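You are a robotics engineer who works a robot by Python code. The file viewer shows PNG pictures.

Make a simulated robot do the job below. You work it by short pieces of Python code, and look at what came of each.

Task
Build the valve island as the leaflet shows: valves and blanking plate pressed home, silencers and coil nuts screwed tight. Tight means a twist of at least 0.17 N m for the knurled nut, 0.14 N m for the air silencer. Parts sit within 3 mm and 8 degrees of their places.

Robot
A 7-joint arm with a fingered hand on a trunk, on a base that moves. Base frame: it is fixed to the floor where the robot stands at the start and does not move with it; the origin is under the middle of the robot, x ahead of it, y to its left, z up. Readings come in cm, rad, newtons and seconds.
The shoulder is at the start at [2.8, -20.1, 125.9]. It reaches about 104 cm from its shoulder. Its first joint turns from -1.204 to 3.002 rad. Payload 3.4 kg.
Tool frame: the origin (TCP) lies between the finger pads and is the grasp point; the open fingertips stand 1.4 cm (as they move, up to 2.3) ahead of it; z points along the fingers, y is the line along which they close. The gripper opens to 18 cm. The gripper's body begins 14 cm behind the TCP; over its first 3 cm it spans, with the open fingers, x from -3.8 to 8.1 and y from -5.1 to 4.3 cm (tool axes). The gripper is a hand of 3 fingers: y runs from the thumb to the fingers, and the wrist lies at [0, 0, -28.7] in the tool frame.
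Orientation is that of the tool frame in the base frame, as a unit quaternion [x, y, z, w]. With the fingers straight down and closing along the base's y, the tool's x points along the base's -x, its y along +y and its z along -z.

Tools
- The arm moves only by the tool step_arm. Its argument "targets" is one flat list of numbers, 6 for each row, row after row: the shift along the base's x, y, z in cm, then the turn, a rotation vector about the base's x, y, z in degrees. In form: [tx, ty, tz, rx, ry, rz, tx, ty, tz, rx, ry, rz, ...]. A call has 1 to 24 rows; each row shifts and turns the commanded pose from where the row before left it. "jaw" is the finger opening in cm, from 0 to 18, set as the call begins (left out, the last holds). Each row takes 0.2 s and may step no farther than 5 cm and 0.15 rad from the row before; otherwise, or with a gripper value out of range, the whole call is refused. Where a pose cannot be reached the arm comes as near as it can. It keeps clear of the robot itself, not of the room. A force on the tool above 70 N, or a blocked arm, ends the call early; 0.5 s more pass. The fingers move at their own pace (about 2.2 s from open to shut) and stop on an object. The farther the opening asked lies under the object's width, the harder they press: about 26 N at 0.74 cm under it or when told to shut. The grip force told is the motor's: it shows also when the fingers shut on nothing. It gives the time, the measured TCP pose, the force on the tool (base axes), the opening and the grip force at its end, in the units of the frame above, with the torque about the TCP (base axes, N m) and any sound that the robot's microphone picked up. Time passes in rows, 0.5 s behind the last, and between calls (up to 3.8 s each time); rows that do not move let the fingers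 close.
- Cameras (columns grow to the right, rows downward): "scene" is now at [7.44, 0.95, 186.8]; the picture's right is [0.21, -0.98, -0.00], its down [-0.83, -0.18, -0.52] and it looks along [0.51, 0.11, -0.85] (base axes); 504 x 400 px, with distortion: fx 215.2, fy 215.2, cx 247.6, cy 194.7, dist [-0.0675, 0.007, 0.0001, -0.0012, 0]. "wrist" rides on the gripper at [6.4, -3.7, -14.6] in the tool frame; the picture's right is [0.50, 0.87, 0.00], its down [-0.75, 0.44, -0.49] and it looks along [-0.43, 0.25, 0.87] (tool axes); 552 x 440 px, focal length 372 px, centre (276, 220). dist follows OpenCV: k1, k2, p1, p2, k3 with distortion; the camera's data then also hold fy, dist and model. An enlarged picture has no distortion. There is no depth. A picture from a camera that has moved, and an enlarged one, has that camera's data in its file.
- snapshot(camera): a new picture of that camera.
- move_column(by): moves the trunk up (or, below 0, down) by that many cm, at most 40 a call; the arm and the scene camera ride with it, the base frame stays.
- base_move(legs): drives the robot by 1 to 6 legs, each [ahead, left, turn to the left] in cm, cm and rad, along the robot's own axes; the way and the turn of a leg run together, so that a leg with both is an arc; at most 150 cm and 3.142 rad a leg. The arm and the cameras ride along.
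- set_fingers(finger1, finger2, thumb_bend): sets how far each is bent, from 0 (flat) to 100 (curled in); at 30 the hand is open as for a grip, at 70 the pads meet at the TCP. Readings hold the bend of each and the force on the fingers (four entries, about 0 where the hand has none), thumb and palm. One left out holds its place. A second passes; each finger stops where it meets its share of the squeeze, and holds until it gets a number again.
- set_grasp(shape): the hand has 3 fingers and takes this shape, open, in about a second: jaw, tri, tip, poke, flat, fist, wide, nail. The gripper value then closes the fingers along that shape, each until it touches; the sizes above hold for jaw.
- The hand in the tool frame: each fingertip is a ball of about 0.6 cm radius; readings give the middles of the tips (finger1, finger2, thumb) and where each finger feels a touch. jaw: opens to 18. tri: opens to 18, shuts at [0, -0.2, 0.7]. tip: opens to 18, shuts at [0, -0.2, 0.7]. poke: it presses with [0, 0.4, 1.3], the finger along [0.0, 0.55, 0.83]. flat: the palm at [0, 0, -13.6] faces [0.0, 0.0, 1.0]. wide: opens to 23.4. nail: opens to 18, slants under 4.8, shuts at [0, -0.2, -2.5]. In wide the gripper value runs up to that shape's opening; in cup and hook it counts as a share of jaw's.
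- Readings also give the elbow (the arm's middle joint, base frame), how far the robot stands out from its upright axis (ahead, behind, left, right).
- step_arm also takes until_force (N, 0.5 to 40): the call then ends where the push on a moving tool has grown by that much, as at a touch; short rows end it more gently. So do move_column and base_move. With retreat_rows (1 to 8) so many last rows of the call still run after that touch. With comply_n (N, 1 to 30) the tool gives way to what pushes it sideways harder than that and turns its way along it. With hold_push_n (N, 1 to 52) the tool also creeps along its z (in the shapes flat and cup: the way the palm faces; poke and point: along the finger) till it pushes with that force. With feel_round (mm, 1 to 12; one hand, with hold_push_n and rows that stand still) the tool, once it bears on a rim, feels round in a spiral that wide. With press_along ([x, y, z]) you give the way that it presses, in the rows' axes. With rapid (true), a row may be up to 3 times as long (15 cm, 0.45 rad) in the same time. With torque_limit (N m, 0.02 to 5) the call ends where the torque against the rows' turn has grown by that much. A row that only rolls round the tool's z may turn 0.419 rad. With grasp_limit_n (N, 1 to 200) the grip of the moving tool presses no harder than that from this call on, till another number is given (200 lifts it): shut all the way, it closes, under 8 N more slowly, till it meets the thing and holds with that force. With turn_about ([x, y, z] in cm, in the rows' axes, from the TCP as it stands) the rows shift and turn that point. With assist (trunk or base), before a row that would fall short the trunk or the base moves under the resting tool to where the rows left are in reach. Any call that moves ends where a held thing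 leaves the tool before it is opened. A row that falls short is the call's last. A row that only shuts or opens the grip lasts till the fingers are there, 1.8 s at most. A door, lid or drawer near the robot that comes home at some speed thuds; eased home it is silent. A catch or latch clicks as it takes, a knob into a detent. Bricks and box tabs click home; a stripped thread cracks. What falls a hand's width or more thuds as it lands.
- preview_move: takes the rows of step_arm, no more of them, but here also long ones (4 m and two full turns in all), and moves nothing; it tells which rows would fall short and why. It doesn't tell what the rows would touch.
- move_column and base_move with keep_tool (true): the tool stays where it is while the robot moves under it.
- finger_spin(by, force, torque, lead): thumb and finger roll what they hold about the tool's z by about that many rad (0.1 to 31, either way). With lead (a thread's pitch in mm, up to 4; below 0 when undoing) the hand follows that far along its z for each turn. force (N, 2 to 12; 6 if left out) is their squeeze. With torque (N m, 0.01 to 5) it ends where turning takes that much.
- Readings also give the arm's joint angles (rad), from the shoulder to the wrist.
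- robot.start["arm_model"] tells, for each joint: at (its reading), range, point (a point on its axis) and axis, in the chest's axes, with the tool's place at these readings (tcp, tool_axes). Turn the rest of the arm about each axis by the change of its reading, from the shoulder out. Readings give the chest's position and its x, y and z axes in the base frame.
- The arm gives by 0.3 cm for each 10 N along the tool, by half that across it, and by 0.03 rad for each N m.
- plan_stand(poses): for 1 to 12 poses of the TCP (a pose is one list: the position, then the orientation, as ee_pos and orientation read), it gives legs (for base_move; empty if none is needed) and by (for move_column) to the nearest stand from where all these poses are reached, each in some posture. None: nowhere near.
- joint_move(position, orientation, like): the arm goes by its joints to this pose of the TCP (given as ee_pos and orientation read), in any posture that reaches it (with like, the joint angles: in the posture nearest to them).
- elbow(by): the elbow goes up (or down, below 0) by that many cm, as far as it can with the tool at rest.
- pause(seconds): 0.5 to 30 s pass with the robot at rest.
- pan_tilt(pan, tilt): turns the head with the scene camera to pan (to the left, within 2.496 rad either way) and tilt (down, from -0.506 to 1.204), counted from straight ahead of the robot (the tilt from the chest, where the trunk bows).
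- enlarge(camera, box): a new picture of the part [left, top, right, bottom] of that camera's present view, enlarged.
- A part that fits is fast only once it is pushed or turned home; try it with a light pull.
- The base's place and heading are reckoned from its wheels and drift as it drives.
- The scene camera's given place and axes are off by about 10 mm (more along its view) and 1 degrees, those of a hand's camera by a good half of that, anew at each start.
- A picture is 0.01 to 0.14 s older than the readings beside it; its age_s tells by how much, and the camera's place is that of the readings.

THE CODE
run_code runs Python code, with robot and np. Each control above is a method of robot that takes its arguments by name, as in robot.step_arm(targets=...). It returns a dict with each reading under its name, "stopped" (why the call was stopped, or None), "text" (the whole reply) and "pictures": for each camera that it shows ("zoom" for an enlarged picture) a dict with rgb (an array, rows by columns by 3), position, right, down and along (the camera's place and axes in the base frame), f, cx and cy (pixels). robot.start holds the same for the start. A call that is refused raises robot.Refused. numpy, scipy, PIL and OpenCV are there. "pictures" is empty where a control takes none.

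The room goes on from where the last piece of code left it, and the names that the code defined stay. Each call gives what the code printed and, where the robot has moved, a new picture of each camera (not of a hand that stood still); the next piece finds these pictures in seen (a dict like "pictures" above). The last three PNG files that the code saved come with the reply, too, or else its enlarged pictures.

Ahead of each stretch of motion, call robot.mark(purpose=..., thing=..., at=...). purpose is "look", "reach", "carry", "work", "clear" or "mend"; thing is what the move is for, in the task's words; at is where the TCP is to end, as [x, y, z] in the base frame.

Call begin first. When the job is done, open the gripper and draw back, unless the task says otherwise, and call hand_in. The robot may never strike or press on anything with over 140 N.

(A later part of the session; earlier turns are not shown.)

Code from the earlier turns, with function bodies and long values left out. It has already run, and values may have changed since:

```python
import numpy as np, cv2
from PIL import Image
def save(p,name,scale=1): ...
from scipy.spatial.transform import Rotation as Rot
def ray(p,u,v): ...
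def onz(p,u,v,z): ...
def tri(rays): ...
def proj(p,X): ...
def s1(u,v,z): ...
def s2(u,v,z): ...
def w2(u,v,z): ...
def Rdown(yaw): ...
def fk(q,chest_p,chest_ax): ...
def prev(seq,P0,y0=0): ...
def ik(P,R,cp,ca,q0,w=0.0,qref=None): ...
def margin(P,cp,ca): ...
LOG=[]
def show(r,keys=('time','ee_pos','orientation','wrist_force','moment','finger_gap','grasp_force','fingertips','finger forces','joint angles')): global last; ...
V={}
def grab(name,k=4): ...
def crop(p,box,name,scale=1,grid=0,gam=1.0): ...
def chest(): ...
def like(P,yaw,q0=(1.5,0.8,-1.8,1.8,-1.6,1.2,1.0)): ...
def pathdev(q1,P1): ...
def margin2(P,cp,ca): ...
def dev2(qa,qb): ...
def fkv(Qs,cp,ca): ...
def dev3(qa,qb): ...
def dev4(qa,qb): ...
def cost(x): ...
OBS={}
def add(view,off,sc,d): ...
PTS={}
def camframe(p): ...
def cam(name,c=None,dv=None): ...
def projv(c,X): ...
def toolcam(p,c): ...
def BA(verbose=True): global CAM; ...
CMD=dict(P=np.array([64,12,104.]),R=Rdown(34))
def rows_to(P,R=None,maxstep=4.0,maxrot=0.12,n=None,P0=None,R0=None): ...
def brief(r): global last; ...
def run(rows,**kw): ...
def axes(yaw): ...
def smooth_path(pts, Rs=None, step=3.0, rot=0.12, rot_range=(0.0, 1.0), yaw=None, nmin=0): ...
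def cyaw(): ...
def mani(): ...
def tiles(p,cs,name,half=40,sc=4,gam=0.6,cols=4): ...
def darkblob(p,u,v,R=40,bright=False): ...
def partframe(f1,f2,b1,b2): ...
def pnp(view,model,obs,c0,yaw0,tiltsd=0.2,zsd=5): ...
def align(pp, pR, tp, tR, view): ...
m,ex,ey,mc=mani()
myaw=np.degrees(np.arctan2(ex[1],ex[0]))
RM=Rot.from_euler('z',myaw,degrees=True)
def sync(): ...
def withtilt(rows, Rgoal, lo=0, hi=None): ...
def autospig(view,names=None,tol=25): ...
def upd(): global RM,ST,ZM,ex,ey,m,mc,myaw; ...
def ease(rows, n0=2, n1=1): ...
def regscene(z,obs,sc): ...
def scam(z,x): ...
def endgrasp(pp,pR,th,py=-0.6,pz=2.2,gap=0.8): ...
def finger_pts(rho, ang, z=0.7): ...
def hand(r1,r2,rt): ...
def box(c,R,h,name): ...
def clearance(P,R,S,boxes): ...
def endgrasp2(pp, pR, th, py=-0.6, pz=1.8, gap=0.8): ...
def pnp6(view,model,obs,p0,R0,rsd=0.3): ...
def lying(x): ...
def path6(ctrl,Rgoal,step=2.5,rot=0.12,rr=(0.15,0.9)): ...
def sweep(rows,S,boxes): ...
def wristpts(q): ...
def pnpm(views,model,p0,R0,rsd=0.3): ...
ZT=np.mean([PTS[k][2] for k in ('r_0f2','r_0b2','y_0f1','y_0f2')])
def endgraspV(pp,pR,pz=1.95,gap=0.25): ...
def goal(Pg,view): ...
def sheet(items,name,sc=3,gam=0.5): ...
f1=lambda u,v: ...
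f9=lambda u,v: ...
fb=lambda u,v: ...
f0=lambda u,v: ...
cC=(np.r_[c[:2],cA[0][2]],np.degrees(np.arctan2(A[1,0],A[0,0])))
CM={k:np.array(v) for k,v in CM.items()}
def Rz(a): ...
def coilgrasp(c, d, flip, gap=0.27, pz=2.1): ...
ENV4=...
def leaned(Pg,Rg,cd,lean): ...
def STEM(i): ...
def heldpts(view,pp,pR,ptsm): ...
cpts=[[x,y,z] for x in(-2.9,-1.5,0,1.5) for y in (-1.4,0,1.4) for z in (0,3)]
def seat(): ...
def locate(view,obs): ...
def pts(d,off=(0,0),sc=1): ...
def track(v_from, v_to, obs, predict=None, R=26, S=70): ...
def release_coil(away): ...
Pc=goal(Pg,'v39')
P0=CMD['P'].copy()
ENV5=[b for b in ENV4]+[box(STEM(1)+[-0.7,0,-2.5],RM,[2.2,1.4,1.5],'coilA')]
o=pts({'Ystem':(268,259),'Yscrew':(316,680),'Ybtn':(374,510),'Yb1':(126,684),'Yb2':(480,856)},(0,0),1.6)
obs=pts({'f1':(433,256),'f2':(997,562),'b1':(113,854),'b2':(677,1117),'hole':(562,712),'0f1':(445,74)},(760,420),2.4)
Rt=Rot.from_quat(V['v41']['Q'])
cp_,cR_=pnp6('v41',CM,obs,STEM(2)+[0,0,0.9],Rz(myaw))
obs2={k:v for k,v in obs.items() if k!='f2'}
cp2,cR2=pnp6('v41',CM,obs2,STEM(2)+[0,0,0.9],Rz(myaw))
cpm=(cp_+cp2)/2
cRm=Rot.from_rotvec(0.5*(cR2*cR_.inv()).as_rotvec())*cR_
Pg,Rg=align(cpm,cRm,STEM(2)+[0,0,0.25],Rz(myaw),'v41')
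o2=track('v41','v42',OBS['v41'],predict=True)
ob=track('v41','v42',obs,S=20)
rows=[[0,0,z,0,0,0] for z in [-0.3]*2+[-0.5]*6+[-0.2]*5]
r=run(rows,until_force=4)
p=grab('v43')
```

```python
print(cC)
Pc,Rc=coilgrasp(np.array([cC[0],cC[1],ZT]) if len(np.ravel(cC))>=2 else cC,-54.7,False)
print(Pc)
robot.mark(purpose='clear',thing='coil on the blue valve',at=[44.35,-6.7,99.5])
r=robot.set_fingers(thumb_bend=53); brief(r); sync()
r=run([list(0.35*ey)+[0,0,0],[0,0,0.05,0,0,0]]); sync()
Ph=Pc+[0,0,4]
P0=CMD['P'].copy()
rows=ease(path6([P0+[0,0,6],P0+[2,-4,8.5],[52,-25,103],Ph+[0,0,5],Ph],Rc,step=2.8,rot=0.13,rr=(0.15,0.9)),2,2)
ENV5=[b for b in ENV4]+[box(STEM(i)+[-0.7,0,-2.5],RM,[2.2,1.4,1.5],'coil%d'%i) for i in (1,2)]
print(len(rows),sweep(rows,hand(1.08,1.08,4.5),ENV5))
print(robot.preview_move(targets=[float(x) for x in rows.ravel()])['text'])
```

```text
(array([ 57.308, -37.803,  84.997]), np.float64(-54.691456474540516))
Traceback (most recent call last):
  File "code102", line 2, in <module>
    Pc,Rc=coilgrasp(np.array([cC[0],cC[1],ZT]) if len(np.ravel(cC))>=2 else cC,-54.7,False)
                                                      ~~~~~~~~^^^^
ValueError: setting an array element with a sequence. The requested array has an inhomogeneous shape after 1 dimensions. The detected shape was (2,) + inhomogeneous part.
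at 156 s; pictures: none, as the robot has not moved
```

```python
Pc,Rc=coilgrasp(cC[0],cC[1],False)
print(Pc)
robot.mark(purpose='clear',thing='coil on the blue valve',at=[44.35,-6.7,99.5])
r=robot.set_fingers(thumb_bend=53); brief(r); sync()
r=run([list(0.35*ey)+[0,0,0],[0,0,0.05,0,0,0]]); sync()
Ph=Pc+[0,0,4]
P0=CMD['P'].copy()
rows=ease(path6([P0+[0,0,6],P0+[2,-4,8.5],[52,-25,103],Ph+[0,0,5],Ph],Rc,step=2.8,rot=0.13,rr=(0.15,0.9)),2,2)
ENV5=[b for b in ENV4]+[box(STEM(i)+[-0.7,0,-2.5],RM,[2.2,1.4,1.5],'coil%d'%i) for i in (1,2)]
print(len(rows),sweep(rows,hand(1.08,1.08,4.5),ENV5))
print(np.round(np.cumsum(rows,0)[:5],2))
print(robot.preview_move(targets=[float(x) for x in rows.ravel()])['text'])
```

```text
[ 58.651 -36.852  87.817]
t 156.9 pos [44.27, -6.75, 94.42] yaw -1.6 tilt [-2.24  3.58] F [0.4, 5.0, 1.8] M [0.02, 0.03, 0.0] gap 3.3 grip 1.8
   tips [[0.99, 0.52, 0.74], [-1.0, 0.39, 0.76], [0.0, -4.18, 0.67]] ff [2.0, 2.4, 0.0, 0.0, 0.0, 0.1] q [1.086, 1.7, -1.187, 2.215, -1.527, 1.422, 2.309]
   >> mean force: [0.57, 2.78, 0.49]
   >> touch: [[1.08, -0.05, 0.86], [-0.96, 0.03, 0.84], -]
t 158.4 pos [44.46, -6.6, 94.36] yaw -1.5 tilt [-2.24  3.47] F [0.2, -0.9, 0.2] M [0.01, 0.01, -0.01] gap 3.62 grip 0.0
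   tips [[1.0, 0.58, 0.71], [-0.91, 0.66, 0.76], [0.03, -4.47, 0.68]] ff [0.1, 0.1, 0.0, 0.0, 0.1, 0.0] q [1.086, 1.688, -1.183, 2.217, -1.532, 1.429, 2.323]
   >> joints allow a turn about the tool's z of: [0.698, -5.236]
   >> stopped in row 2: the held thing left the tool; the commanded pose is now the measured one
   stopped: stopped in row 2: the held thing left the tool; the commanded pose is now the measured one
17 {'manifold': (8.46, 'th', 2), 'blank': (6.71, 'th', 2), 'holder': (21.99, 'f1', 2), 'yellow': (2.75, 'th', 2), 'bstem': (1.79, 'f1', 2), 'bblock': (4.56, 'f2', 2), 'rstem': (3.88, 'f1', 2), 'rblock': (5.32, 'f2', 2), 'coil1': (3.97, 'f1', 2), 'coil2': (2.91, 'f1', 2)}
[[ 0.06 -0.13  0.78 -0.   -0.   -0.  ]
 [ 0.2  -0.44  2.61 -0.   -0.   -0.  ]
 [ 0.89 -1.97  4.66 -0.   -0.   -0.  ]
 [ 1.86 -4.15  5.84 -0.28 -0.03 -3.54]
 [ 2.9  -6.54  6.44 -0.66 -0.07 -8.25]]
every row is in reach
fingertips at the last pose, as now bent (base frame): [[58.6, -35.8, 91.1], [59.6, -37.3, 91.0], [55.0, -39.5, 91.1]]
at 158 s; pictures: scene, wrist
```

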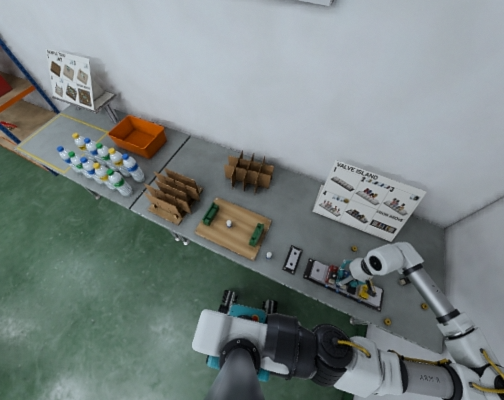

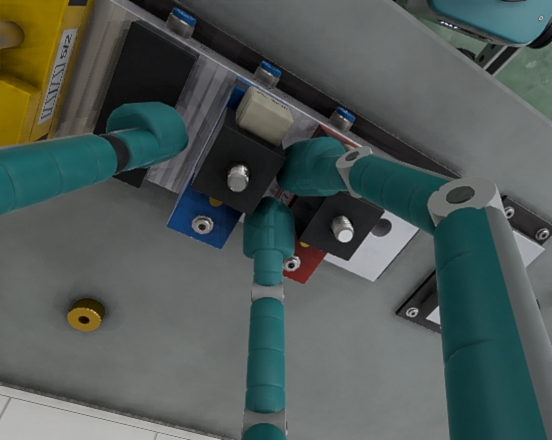

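```python
def lifted(h,ctrl,Rg,**kw):
    # straight lift by h, flowing into a Bezier
    P0=CMD['P'].copy(); CMD['P']=P0+[0,0,h]
    try: rows=path6(ctrl,Rg,**kw)
    finally: CMD['P']=P0
    return np.vstack([[[0,0,0.35*h,0,0,0],[0,0,0.65*h,0,0,0]],rows[:-1],rows[-1]*0.65,rows[-1]*0.35])
P0=CMD['P'].copy()
rows=lifted(2.0,[P0+[0,0,6.5],P0+[2,-4,8],[52,-25,103],Ph+[0,0,5],Ph],Rc,step=2.8,rot=0.13,rr=(0.1,0.9))
print(len(rows),sweep(rows,hand(1.08,1.08,4.5),ENV5))
robot.mark(purpose='reach',thing='third coil',at=[float(x) for x in Pc])
r=run(rows)
p=grab('v44'); crop(p,(400,200,1400,1100),'a.png',1.2,gam=0.6)
crop(p,(0,0,2208,1760),'b.png',0.5)
print(np.round((projv(cam('v44'),[cC[0]+Rz(cC[1]).apply(CM[k]) for k in CM])-[400,200])*1.2),list(CM))
```

```text
17 {'manifold': (8.33, 'th', 2), 'blank': (6.58, 'th', 2), 'holder': (20.96, 'f1', 2), 'yellow': (3.18, 'th', 3), 'bstem': (1.9, 'f1', 2), 'bblock': (4.44, 'f2', 2), 'rstem': (2.97, 'f1', 2), 'rblock': (4.76, 'f2', 2), 'coil1': (3.24, 'f2', 2), 'coil2': (2.76, 'f2', 2)}
t 162.3 pos [58.59, -36.8, 91.86] yaw -54.7 tilt [-0.26  0.  ] F [0.1, -0.3, -0.2] M [-0.01, 0.03, 0.0] gap 3.6 grip 0.1
   tips [[1.0, 0.58, 0.71], [-0.91, 0.66, 0.76], [0.03, -4.47, 0.68]] ff [0.0, 0.1, 0.1, 0.0, 0.0, 0.0] q [1.021, 1.634, -1.18, 1.276, -1.491, 1.401, 2.36]
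   >> joints allow a turn about the tool's z of: [0.524, -5.236]
[[714. 647.]
 [486. 528.]
 [849. 418.]
 [610. 282.]
 [665. 474.]
 [730. 549.]
 [529. 441.]
 [850. 343.]
 [640. 221.]] ['b2', 'b1', 'f2', 'f1', 'hole', '0b2', '0b1', '0f2', '0f1']
at 162 s; pictures: scene, wrist, a.png, b.png
```

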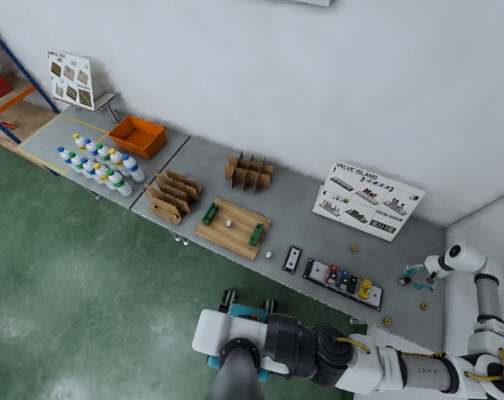

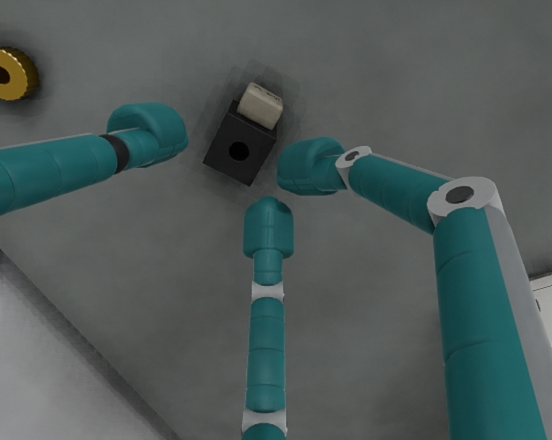

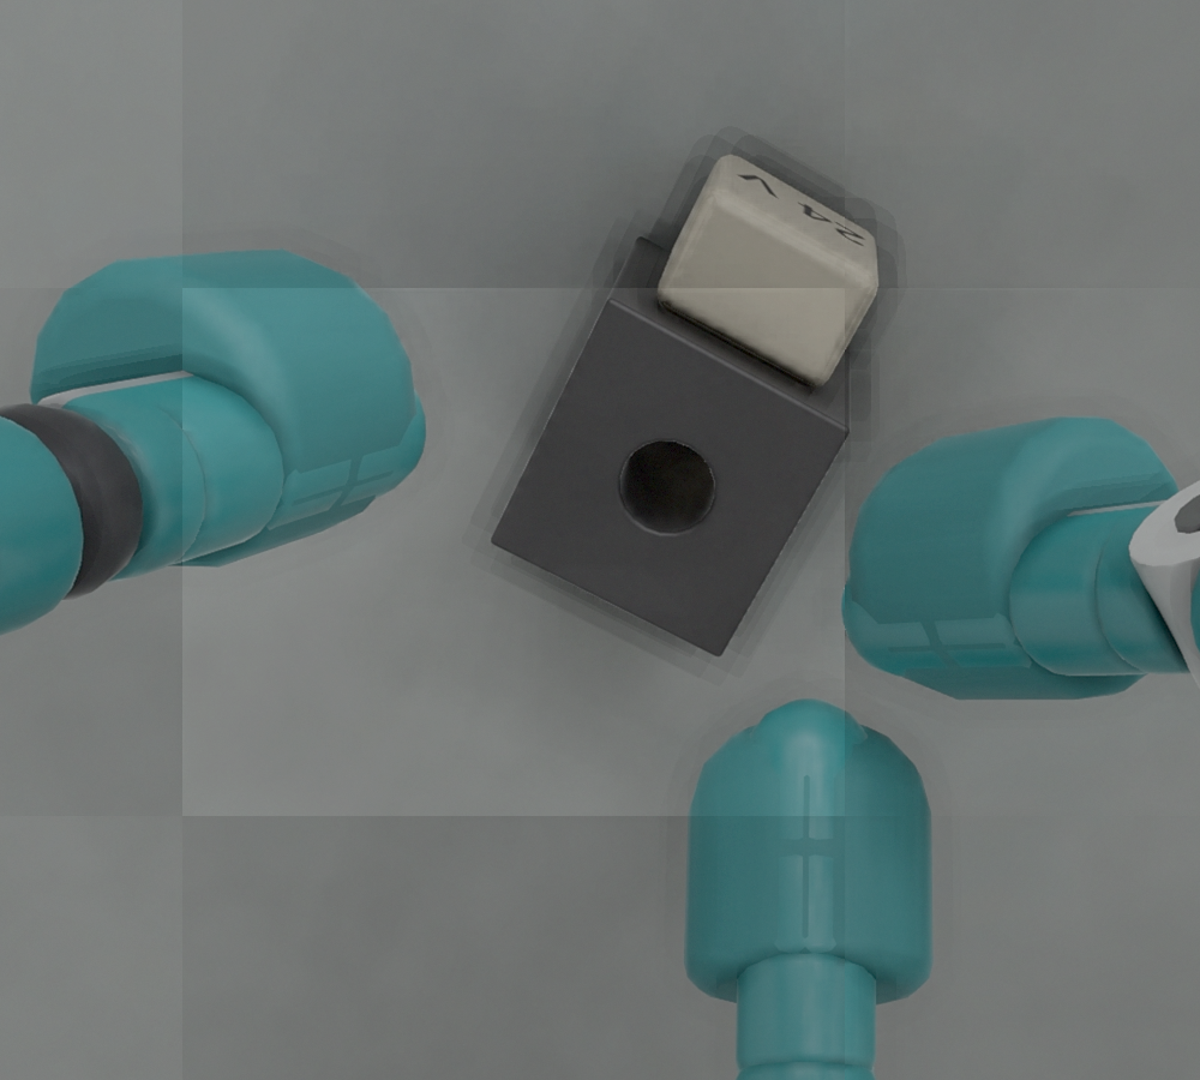

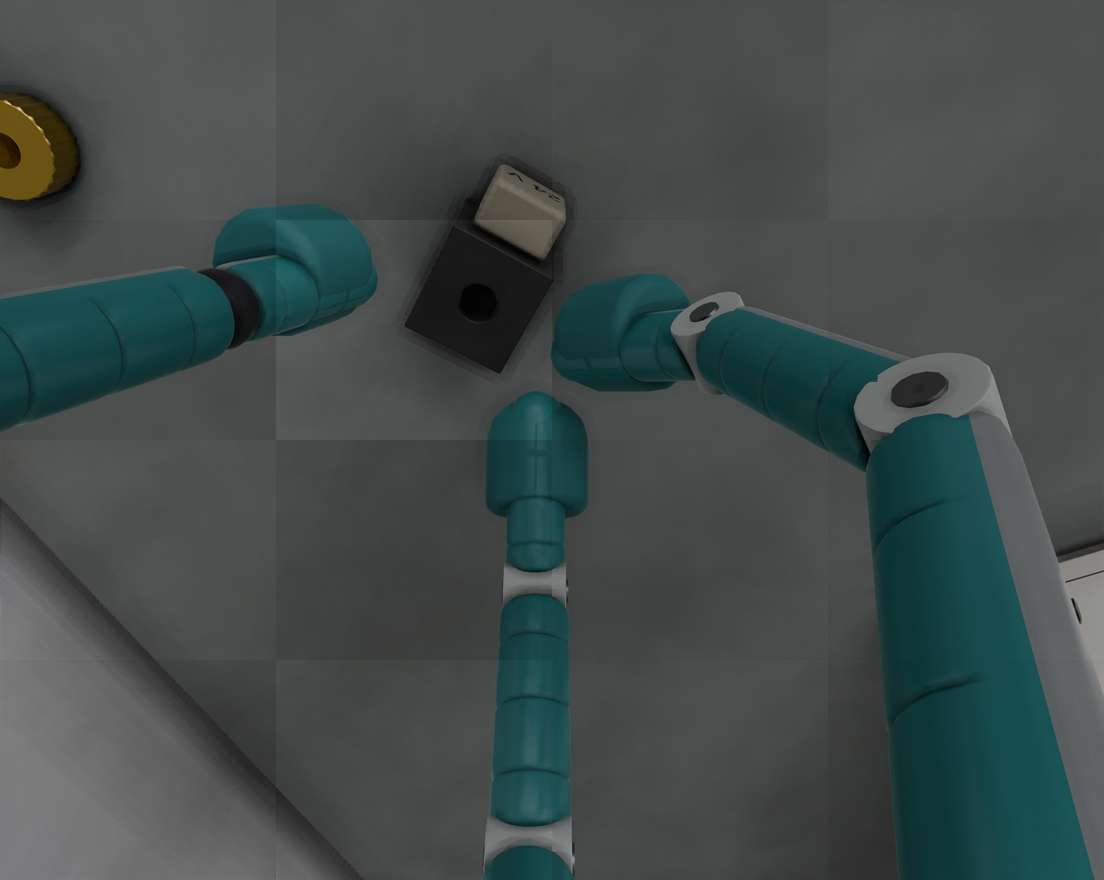

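```python
obs=pts({'f1':(610,299),'f2':(850,432),'b1':(490,543),'b2':(721,658),'hole':(667,488),'0f1':(639,236)},(400,200),1.2)
cp_,cR_=pnp6('v44',CM,obs,cC[0],Rz(cC[1]),rsd=0.01)
print(last['elbow'],last['stands out'])
z=robot.enlarge(camera='scene',box=[364,200,504,400])['pictures']['zoom']; Image.fromarray(z['rgb']).save('a.png')
print([ (l['time'],l['elbow']) for l in LOG if 'elbow' in l and l['elbow'][1]<-38])
```

```text
pose [ 57.458 -37.868  84.95 ] rot from guess [-0.162  0.216  0.652] res [ 0.4  0.2  0.2 -0.9  0.3  0.5 -2.   0.4  0.3  0.1  0.7 -0.2] sd [0.024 0.026 0.078] [0.369 0.353 0.254]
[23.13, -33.39, 127.04] [43.8, 27.3, 26.7, 79.7]
[]
at 162 s; pictures: a.png
```

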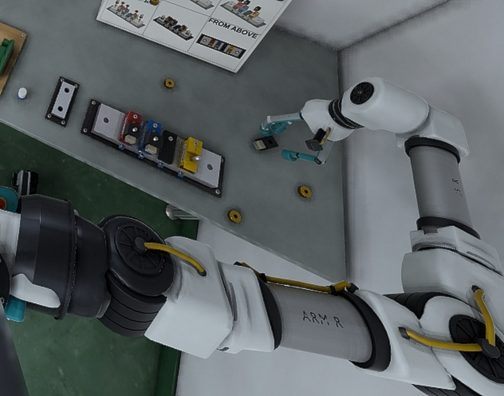

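```python
d=cR_.as_euler('zyx',degrees=True)[0]
c=np.array([cp_[0]-0.02,cp_[1]+0.02,85.0])
Pc,Rc=coilgrasp(c,d,False,pz=2.15)
Pg=goal(Pc,'v44'); print(Pg)
P0=CMD['P'].copy(); dP=Pg-P0
rv=np.degrees((Rc*CMD['R'].inv()).as_rotvec())
rows=[np.r_[dP[:2]*a,dP[2]*b,rv*a] for a,b in ((0.6,0.12),(0.4,0.22),(0,0.26),(0,0.25),(0,0.15))]
r=run(rows,until_force=5)
if not r['stopped']:
    r=robot.set_fingers(thumb_bend=78); brief(r)
    p=grab('v45'); crop(p,(760,420,1220,920),'a.png',2.4,gam=0.55)
```

```text
[ 58.83  -36.934  87.827]
t 164.4 pos [58.98, -36.82, 87.8] yaw -54.1 tilt [-0.21 -0.15] F [0.3, 0.1, 0.1] M [-0.03, 0.02, 0.01] gap 3.6 grip 0.1
   tips [[1.0, 0.58, 0.71], [-0.91, 0.66, 0.76], [0.03, -4.47, 0.68]] ff [0.0, 0.0, 0.1, 0.0, 0.0, 0.1] q [0.969, 1.599, -1.22, 1.241, -1.47, 1.312, 2.34]
   >> joints allow a turn about the tool's z of: [0.698, -5.236]
t 165.8 pos [58.99, -36.84, 87.77] yaw -54.1 tilt [-0.15 -0.05] F [0.0, -0.4, 0.7] M [0.04, 0.0, -0.01] gap 2.17 grip 11.1
   tips [[0.9, 0.56, 0.87], [-1.01, 0.59, 0.7], [0.01, -2.98, 0.57]] ff [5.6, 5.7, 0.0, 0.0, 11.1, 0.0] q [0.969, 1.599, -1.222, 1.241, -1.468, 1.311, 2.339]
   >> mean force: [-0.23, -0.03, -0.09]
   >> touch: [[0.89, 0.2, 0.8], [-0.99, 0.23, 0.71], [-0.08, -2.69, 0.75]]
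at 166 s; pictures: scene, wrist, a.png
```

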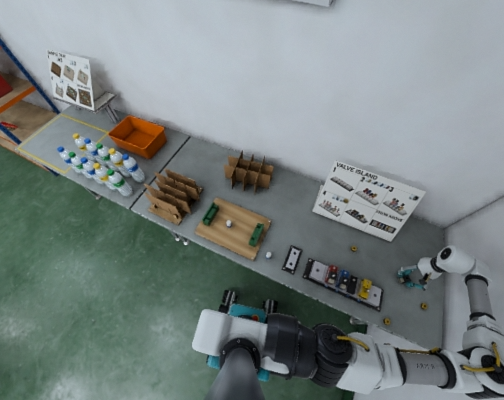

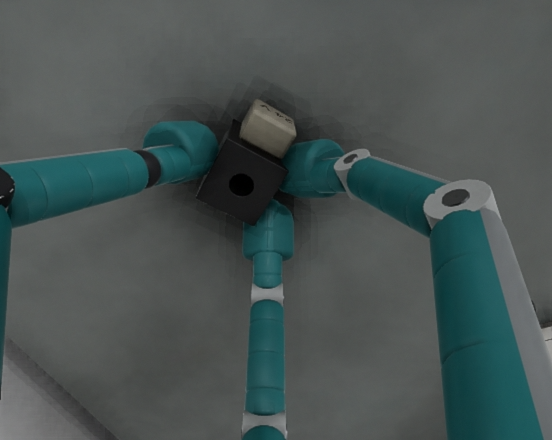

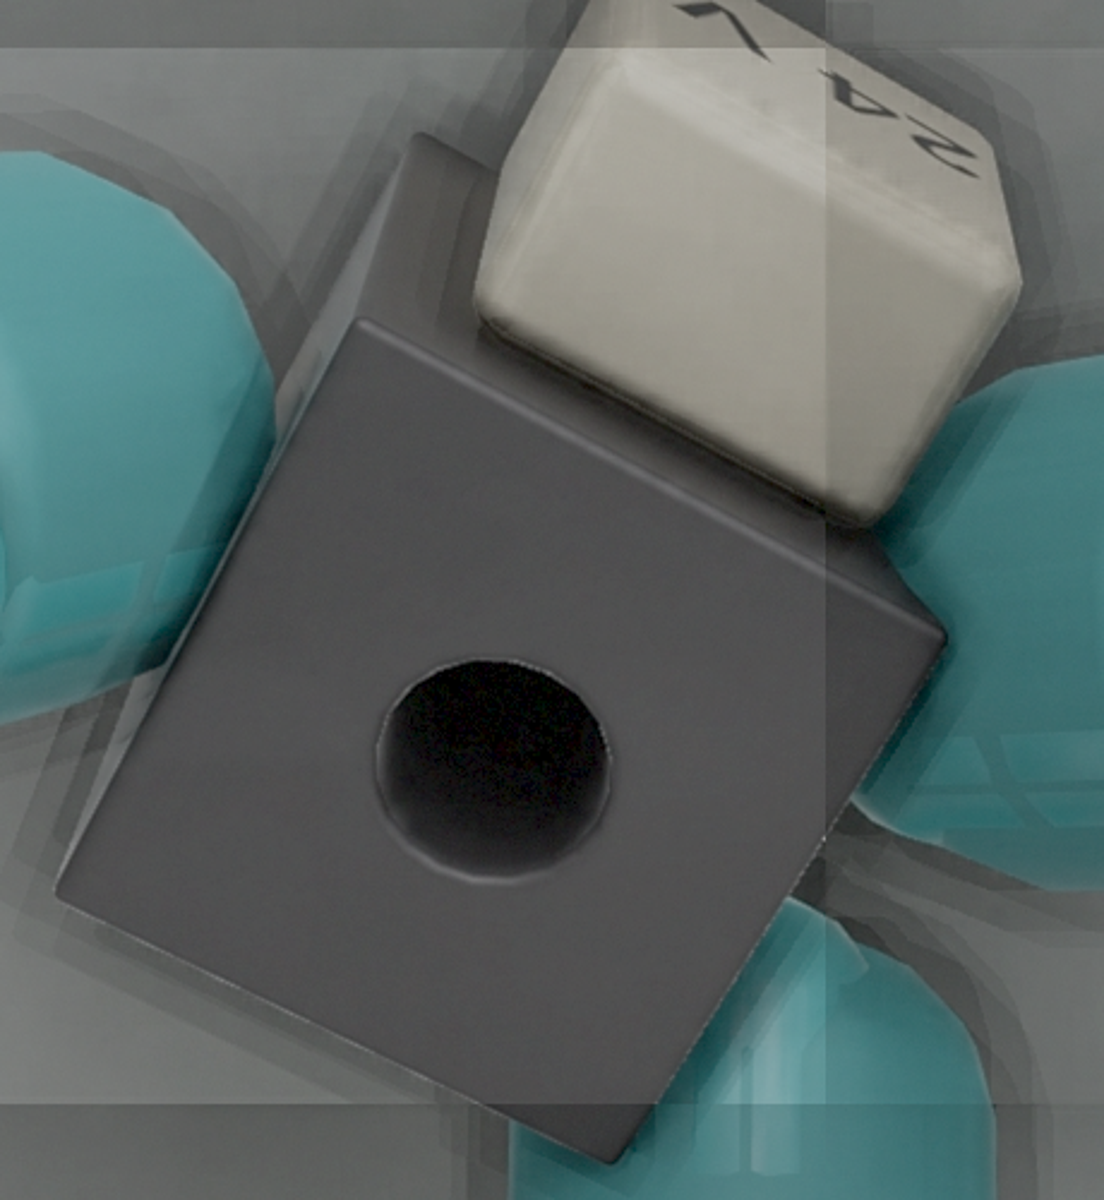

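```python
obs=pts({'f1':(359,316),'f2':(952,636),'b1':(52,894),'b2':(615,1168),'hole':(493,769),'0f1':(418,128)},(760,420),2.4)
cp_,cR_=pnp6('v45',CM,obs,c,Rz(d))
sync()
Pg,Rg=align(cp_,cR_,STEM(4)+[0,0,0.9],Rz(myaw),'v45')
print(Pg,Rg.as_euler('zyx',degrees=True))
P0=CMD['P'].copy()
rows=lifted(1.5,[P0+[0,0,9],[55,-33,102.5],[46,-20,103],Pg+[0,0,3],Pg],Rg,step=2.6,rot=0.13,rr=(0.1,0.9))
S=hand(1.1,1.1,2.95)+heldpts('v45',cp_,cR_,cpts)
sw=sweep(rows,S,ENV5); print(len(rows),sw)
t=robot.preview_move(targets=[float(x) for x in rows.ravel()])['text']; print(t)
if t.startswith('every row') and min(v[0] for v in sw.values())>0.5:
    robot.mark(purpose='carry',thing='coil for the yellow valve',at=[float(x) for x in Pg])
    r=run(rows)
    p=grab('v46'); crop(p,(300,100,1700,1200),'b.png',1,gam=0.7); crop(p,(760,420,1220,920),'a.png',2.4,gam=0.55)
    for k in ['Yb1','Yb2','Yf1','Yf2','Kk_screw','Kk_b1','Kk_b2','Bscrew','Bbtn','Bstem','Bb1','Bb2','holeR','cRF','cRB','scRF','scRB']:
        print(k,np.round(projv(cam('v46'),PTS[k])[0]-[300,100]))
```

```text
pose [ 57.792 -37.568  85.19 ] rot from guess [-1.2    0.328 -0.229] res [ 0.3 -0.4 -0.5 -0.4  0.4  1.5 -1.1 -0.2  0.5 -0.1  0.5 -0.4] sd [0.022 0.024 0.049] [0.405 0.371 0.257]
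[ 43.937 -16.683  98.932] [-178.49    -0.805 -179.162]
16 {'manifold': (7.66, 'held', 15), 'blank': (6.27, 'held', 15), 'holder': (29.22, 'f1', 15), 'yellow': (0.72, 'held', 15), 'bstem': (6.69, 'f1', 15), 'bblock': (7.22, 'f2', 15), 'rstem': (11.38, 'f1', 15), 'rblock': (11.38, 'f2', 15), 'coil1': (10.74, 'f2', 15), 'coil2': (6.22, 'f2', 15)}
every row is in reach
fingertips at the last pose, as now bent (base frame): [[42.9, -16.2, 98.2], [44.8, -16.3, 98.3], [43.7, -19.8, 98.4]]
t 169.5 pos [43.83, -16.73, 99.06] yaw -1.4 tilt [-0.79  0.93] F [-0.7, 0.6, -0.3] M [0.02, 0.02, -0.03] gap 2.17 grip 11.3
   tips [[0.92, 0.61, 0.68], [-1.01, 0.59, 0.7], [0.01, -2.98, 0.57]] ff [5.4, 5.7, 0.0, 0.0, 11.2, 0.1] q [1.15, 1.923, -1.185, 2.129, -1.45, 1.464, 2.016]
   >> touch: [[0.87, 0.2, 0.78], [-0.98, 0.23, 0.64], [0.01, -2.63, 0.67]]
   >> joints allow a turn about the tool's z of: [1.047, -4.887]
Yb1 [448. 670.]
Yb2 [622. 754.]
Yf1 [676. 215.]
Yf2 [862. 326.]
Kk_screw [861. 709.]
Kk_b1 [882. 812.]
Kk_b2 [740. 740.]
Bscrew [1101.  939.]
Bbtn [1153.  867.]
Bstem [1298.  851.]
Bb1 [992. 933.]
Bb2 [1133. 1001.]
holeR [340. 259.]
cRF [289. -62.]
cRB [124. 395.]
scRF [ 249. -134.]
scRB [ 95. 320.]
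at 170 s; pictures: scene, wrist, b.png, a.png
```

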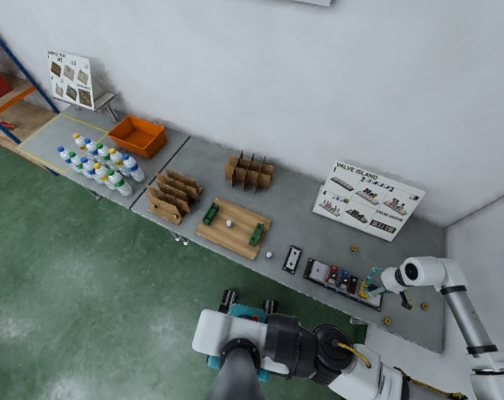

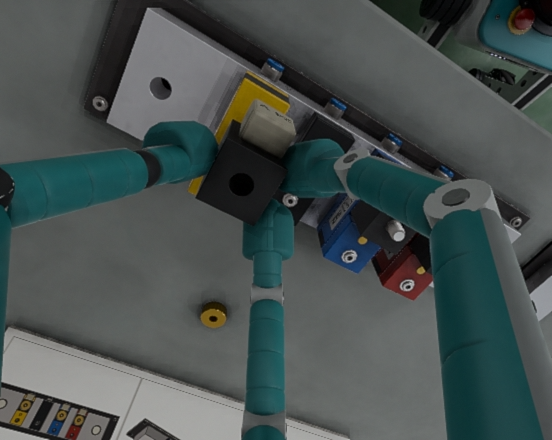

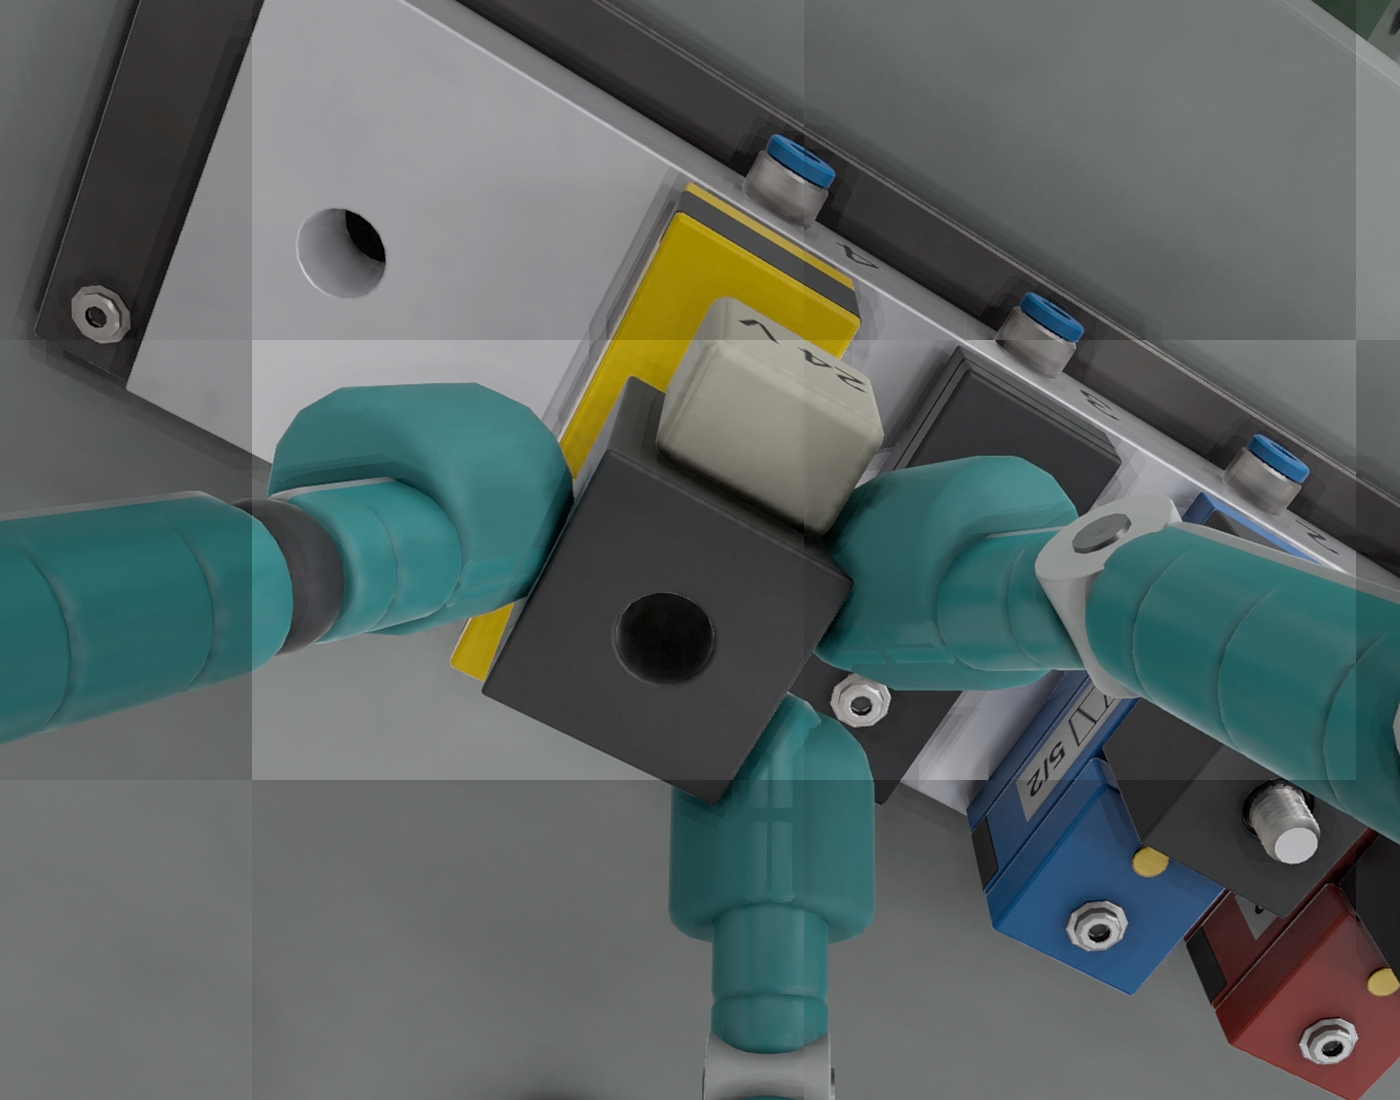

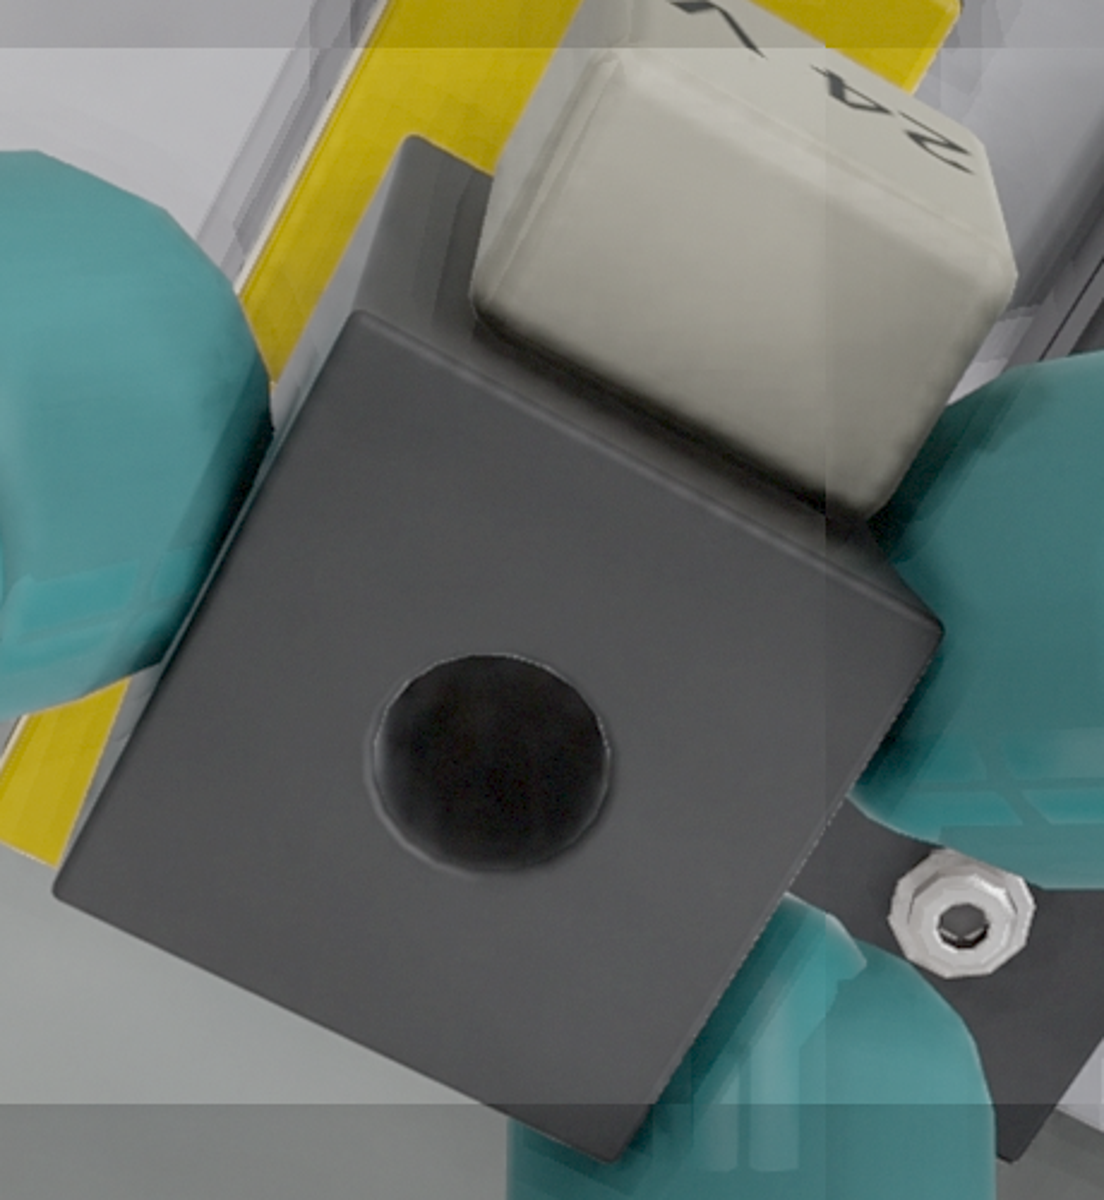

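```python
o=pts({'Yb1':(450,664),'Yf1':(677,211),'Yf2':(862,322),'Kk_screw':(861,705),'Bscrew':(1099,931),'Bbtn':(1151,862),'Bstem':(1296,846),'Bb2':(1131,995),'holeR':(341,253),'cRB':(126,389),'scRB':(96,316),'Rscrew':(1332,1046)},(300,100),1)
locate('v46',o); OBS['v46']=o
obs=pts({'f1':(356,309),'f2':(949,628),'b1':(49,893),'b2':(613,1166),'hole':(490,763),'0f1':(408,131)},(760,420),2.4)
cp_,cR_=pnp6('v46',CM,obs,STEM(4)+[0,0,0.9],Rz(myaw))
print('target',STEM(4))
Pg,Rg=align(cp_,cR_,STEM(4)+[0,0,0.25],Rz(myaw),'v46')
print(Pg,CMD['P'],np.degrees((Rg*CMD['R'].inv()).as_rotvec()))
```

```text
dv [ 0.6 -1.6  0.6] [0.032 0.012 0.092] res {'Yb1': [-1.3, 0.0], 'Yf1': [0.2, -0.3], 'Yf2': [-0.2, -1.0], 'Kk_screw': [0.3, -1.5], 'Bscrew': [1.0, 1.9], 'Bbtn': [0.7, -0.8], 'Bstem': [0.7, -0.6], 'Bb2': [1.0, 0.9], 'holeR': [0.0, 1.0], 'cRB': [-0.0, 1.1], 'scRB': [0.3, -0.3], 'Rscrew': [-2.9, 0.4]}
pose [ 43.759 -17.895  96.336] rot from guess [-0.235 -1.263  0.107] res [ 0.3 -0.4 -0.6 -0.6  0.1  1.5 -1.1 -0.4  0.6  0.2  0.6 -0.3] sd [0.027 0.019 0.049] [0.389 0.388 0.257]
target [ 43.754 -18.032  95.431]
[ 43.996 -16.832  98.279] [ 43.937 -16.683  98.932] [ 0.235  1.263 -0.107]
at 170 s; pictures: none, as the robot has not moved
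```

```python
robot.mark(purpose='carry',thing='coil for the yellow valve',at=[float(x) for x in Pg-[0,0,4.2]])
r=run(rows_to(Pg,Rg,n=2))
p=grab('v47')
o2=track('v46','v47',OBS['v46'],predict=True); locate('v47',o2); OBS['v47']=o2
cpa,cRa=pnp6('v47',CM,obs,STEM(4)+[0,0,0.25],Rz(myaw))
e=(STEM(4)-cpa)[:2]; print(e)
if np.linalg.norm(e)<0.16 and len(o2)>5:
    rows=[[0,0,z,0,0,0] for z in [-0.3]*2+[-0.5]*6+[-0.2]*5]; rows[0][0]=e[0]; rows[0][1]=e[1]
    r=run(rows,until_force=4)
    p=grab('v48')
crop(p,(400,100,1700,1200),'a.png',0.8,gam=0.7)
```

```text
t 170.4 pos [43.92, -16.9, 98.43] yaw -1.5 tilt [-1.93  1.29] F [0.2, 0.2, -0.8] M [0.0, 0.01, 0.02] gap 2.17 grip 11.1
   tips [[0.92, 0.61, 0.68], [-1.01, 0.59, 0.7], [0.01, -2.98, 0.57]] ff [5.3, 5.5, 0.0, 0.0, 11.2, 0.0] q [1.138, 1.908, -1.194, 2.107, -1.449, 1.468, 2.005]
   >> touch: [[0.88, 0.23, 0.72], [-1.06, 0.16, 0.68], [-0.05, -2.58, 0.71]]
   >> joints allow a turn about the tool's z of: [1.047, -4.887]
dv [ 0.3 -1.1 -0.8] [-0.022  0.072 -0.059] res {'Yb1': [-1.5, 0.8], 'Yf1': [1.4, -0.2], 'Yf2': [-0.0, -1.0], 'Kk_screw': [-0.1, -1.6], 'Bscrew': [0.9, 1.8], 'Bbtn': [0.1, -0.6], 'Bstem': [0.3, -1.1], 'Bb2': [1.0, 0.6], 'holeR': [1.0, -0.3], 'cRB': [-0.1, 1.4], 'scRB': [0.3, 0.4], 'Rscrew': [-3.1, 0.2]}
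pose [ 43.784 -18.11   95.671] rot from guess [0.012 0.043 0.09 ] res [ 0.3 -0.4 -0.6 -0.6  0.1  1.5 -1.1 -0.4  0.6  0.2  0.6 -0.3] sd [0.026 0.019 0.05 ] [0.391 0.388 0.255]
[-0.03   0.079]
t 173.5 pos [43.74, -17.0, 94.31] yaw -1.5 tilt [-1.93  1.06] F [1.9, 1.2, 1.8] M [-0.04, -0.06, 0.01] gap 2.18 grip 11.9
   tips [[0.92, 0.61, 0.68], [-1.01, 0.59, 0.7], [0.01, -2.98, 0.57]] ff [6.1, 6.1, 0.0, 0.1, 10.8, 0.0] q [1.091, 1.895, -1.269, 2.105, -1.503, 1.36, 2.011]
   >> touch: [[0.89, 0.17, 0.74], [-0.97, 0.16, 0.71], [-0.02, -2.58, 0.77]]
   >> joints allow a turn about the tool's z of: [0.873, -4.887]
   >> stopped in row 13: the force on the tool changed by as much as was asked; the commanded pose now lies on the row's line, as far along as the tool got
   stopped: stopped in row 13: the force on the tool changed by as much as was asked; the commanded pose now lies on the row's line, as far along as the tool got
at 174 s; pictures: scene, wrist, a.png
```

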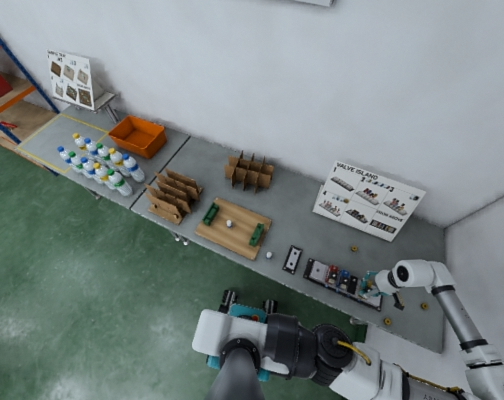

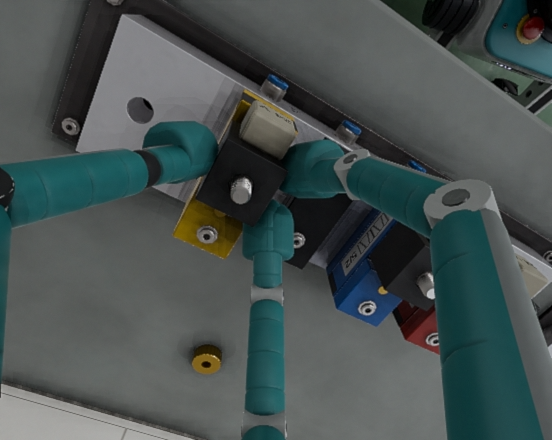

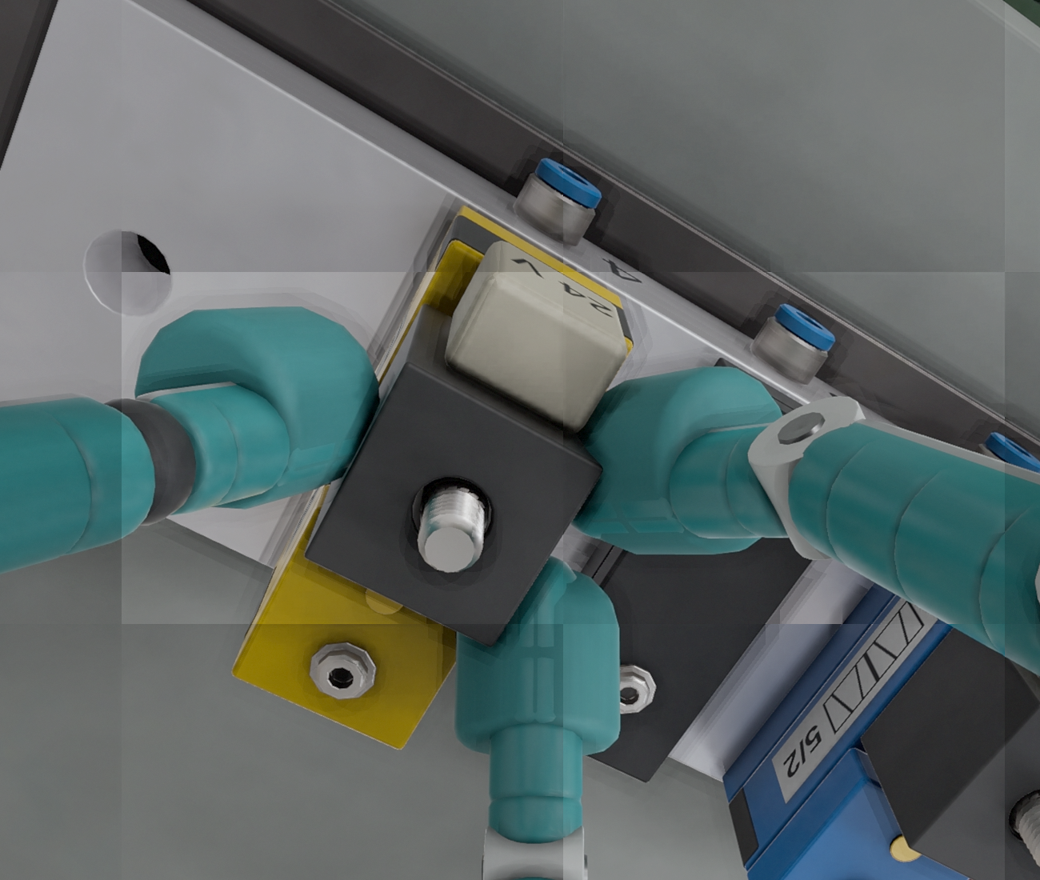

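```python
print(set(l.get('shape') for l in LOG))
ims=[]
for v in ['v39','v40','v43','v48']:
    u=projv(cam(v),PTS['nutA'])[0]; print(v,u)
    im=Image.fromarray((255*(V[v]['rgb']/255.)**0.6).astype(np.uint8)).crop((int(u[0])-130,int(u[1])-150,int(u[0])+130,int(u[1])+110)).resize((650,650),Image.BICUBIC); ims.append(im)
W=Image.new('RGB',(1300,1300))
for i,im in enumerate(ims): W.paste(im,((i%2)*650,(i//2)*650))
W.save('a.png')
crop(V['v41'],(120,80,380,220),'b.png',5,gam=0.9)
```

```text
{'fingers', 'jaw'}
v39 [870.878 967.934]
v40 [ 857.788 1109.27 ]
v43 [ 348.085 1281.143]
v48 [ 819.577 1455.759]
at 174 s; pictures: a.png, b.png
```

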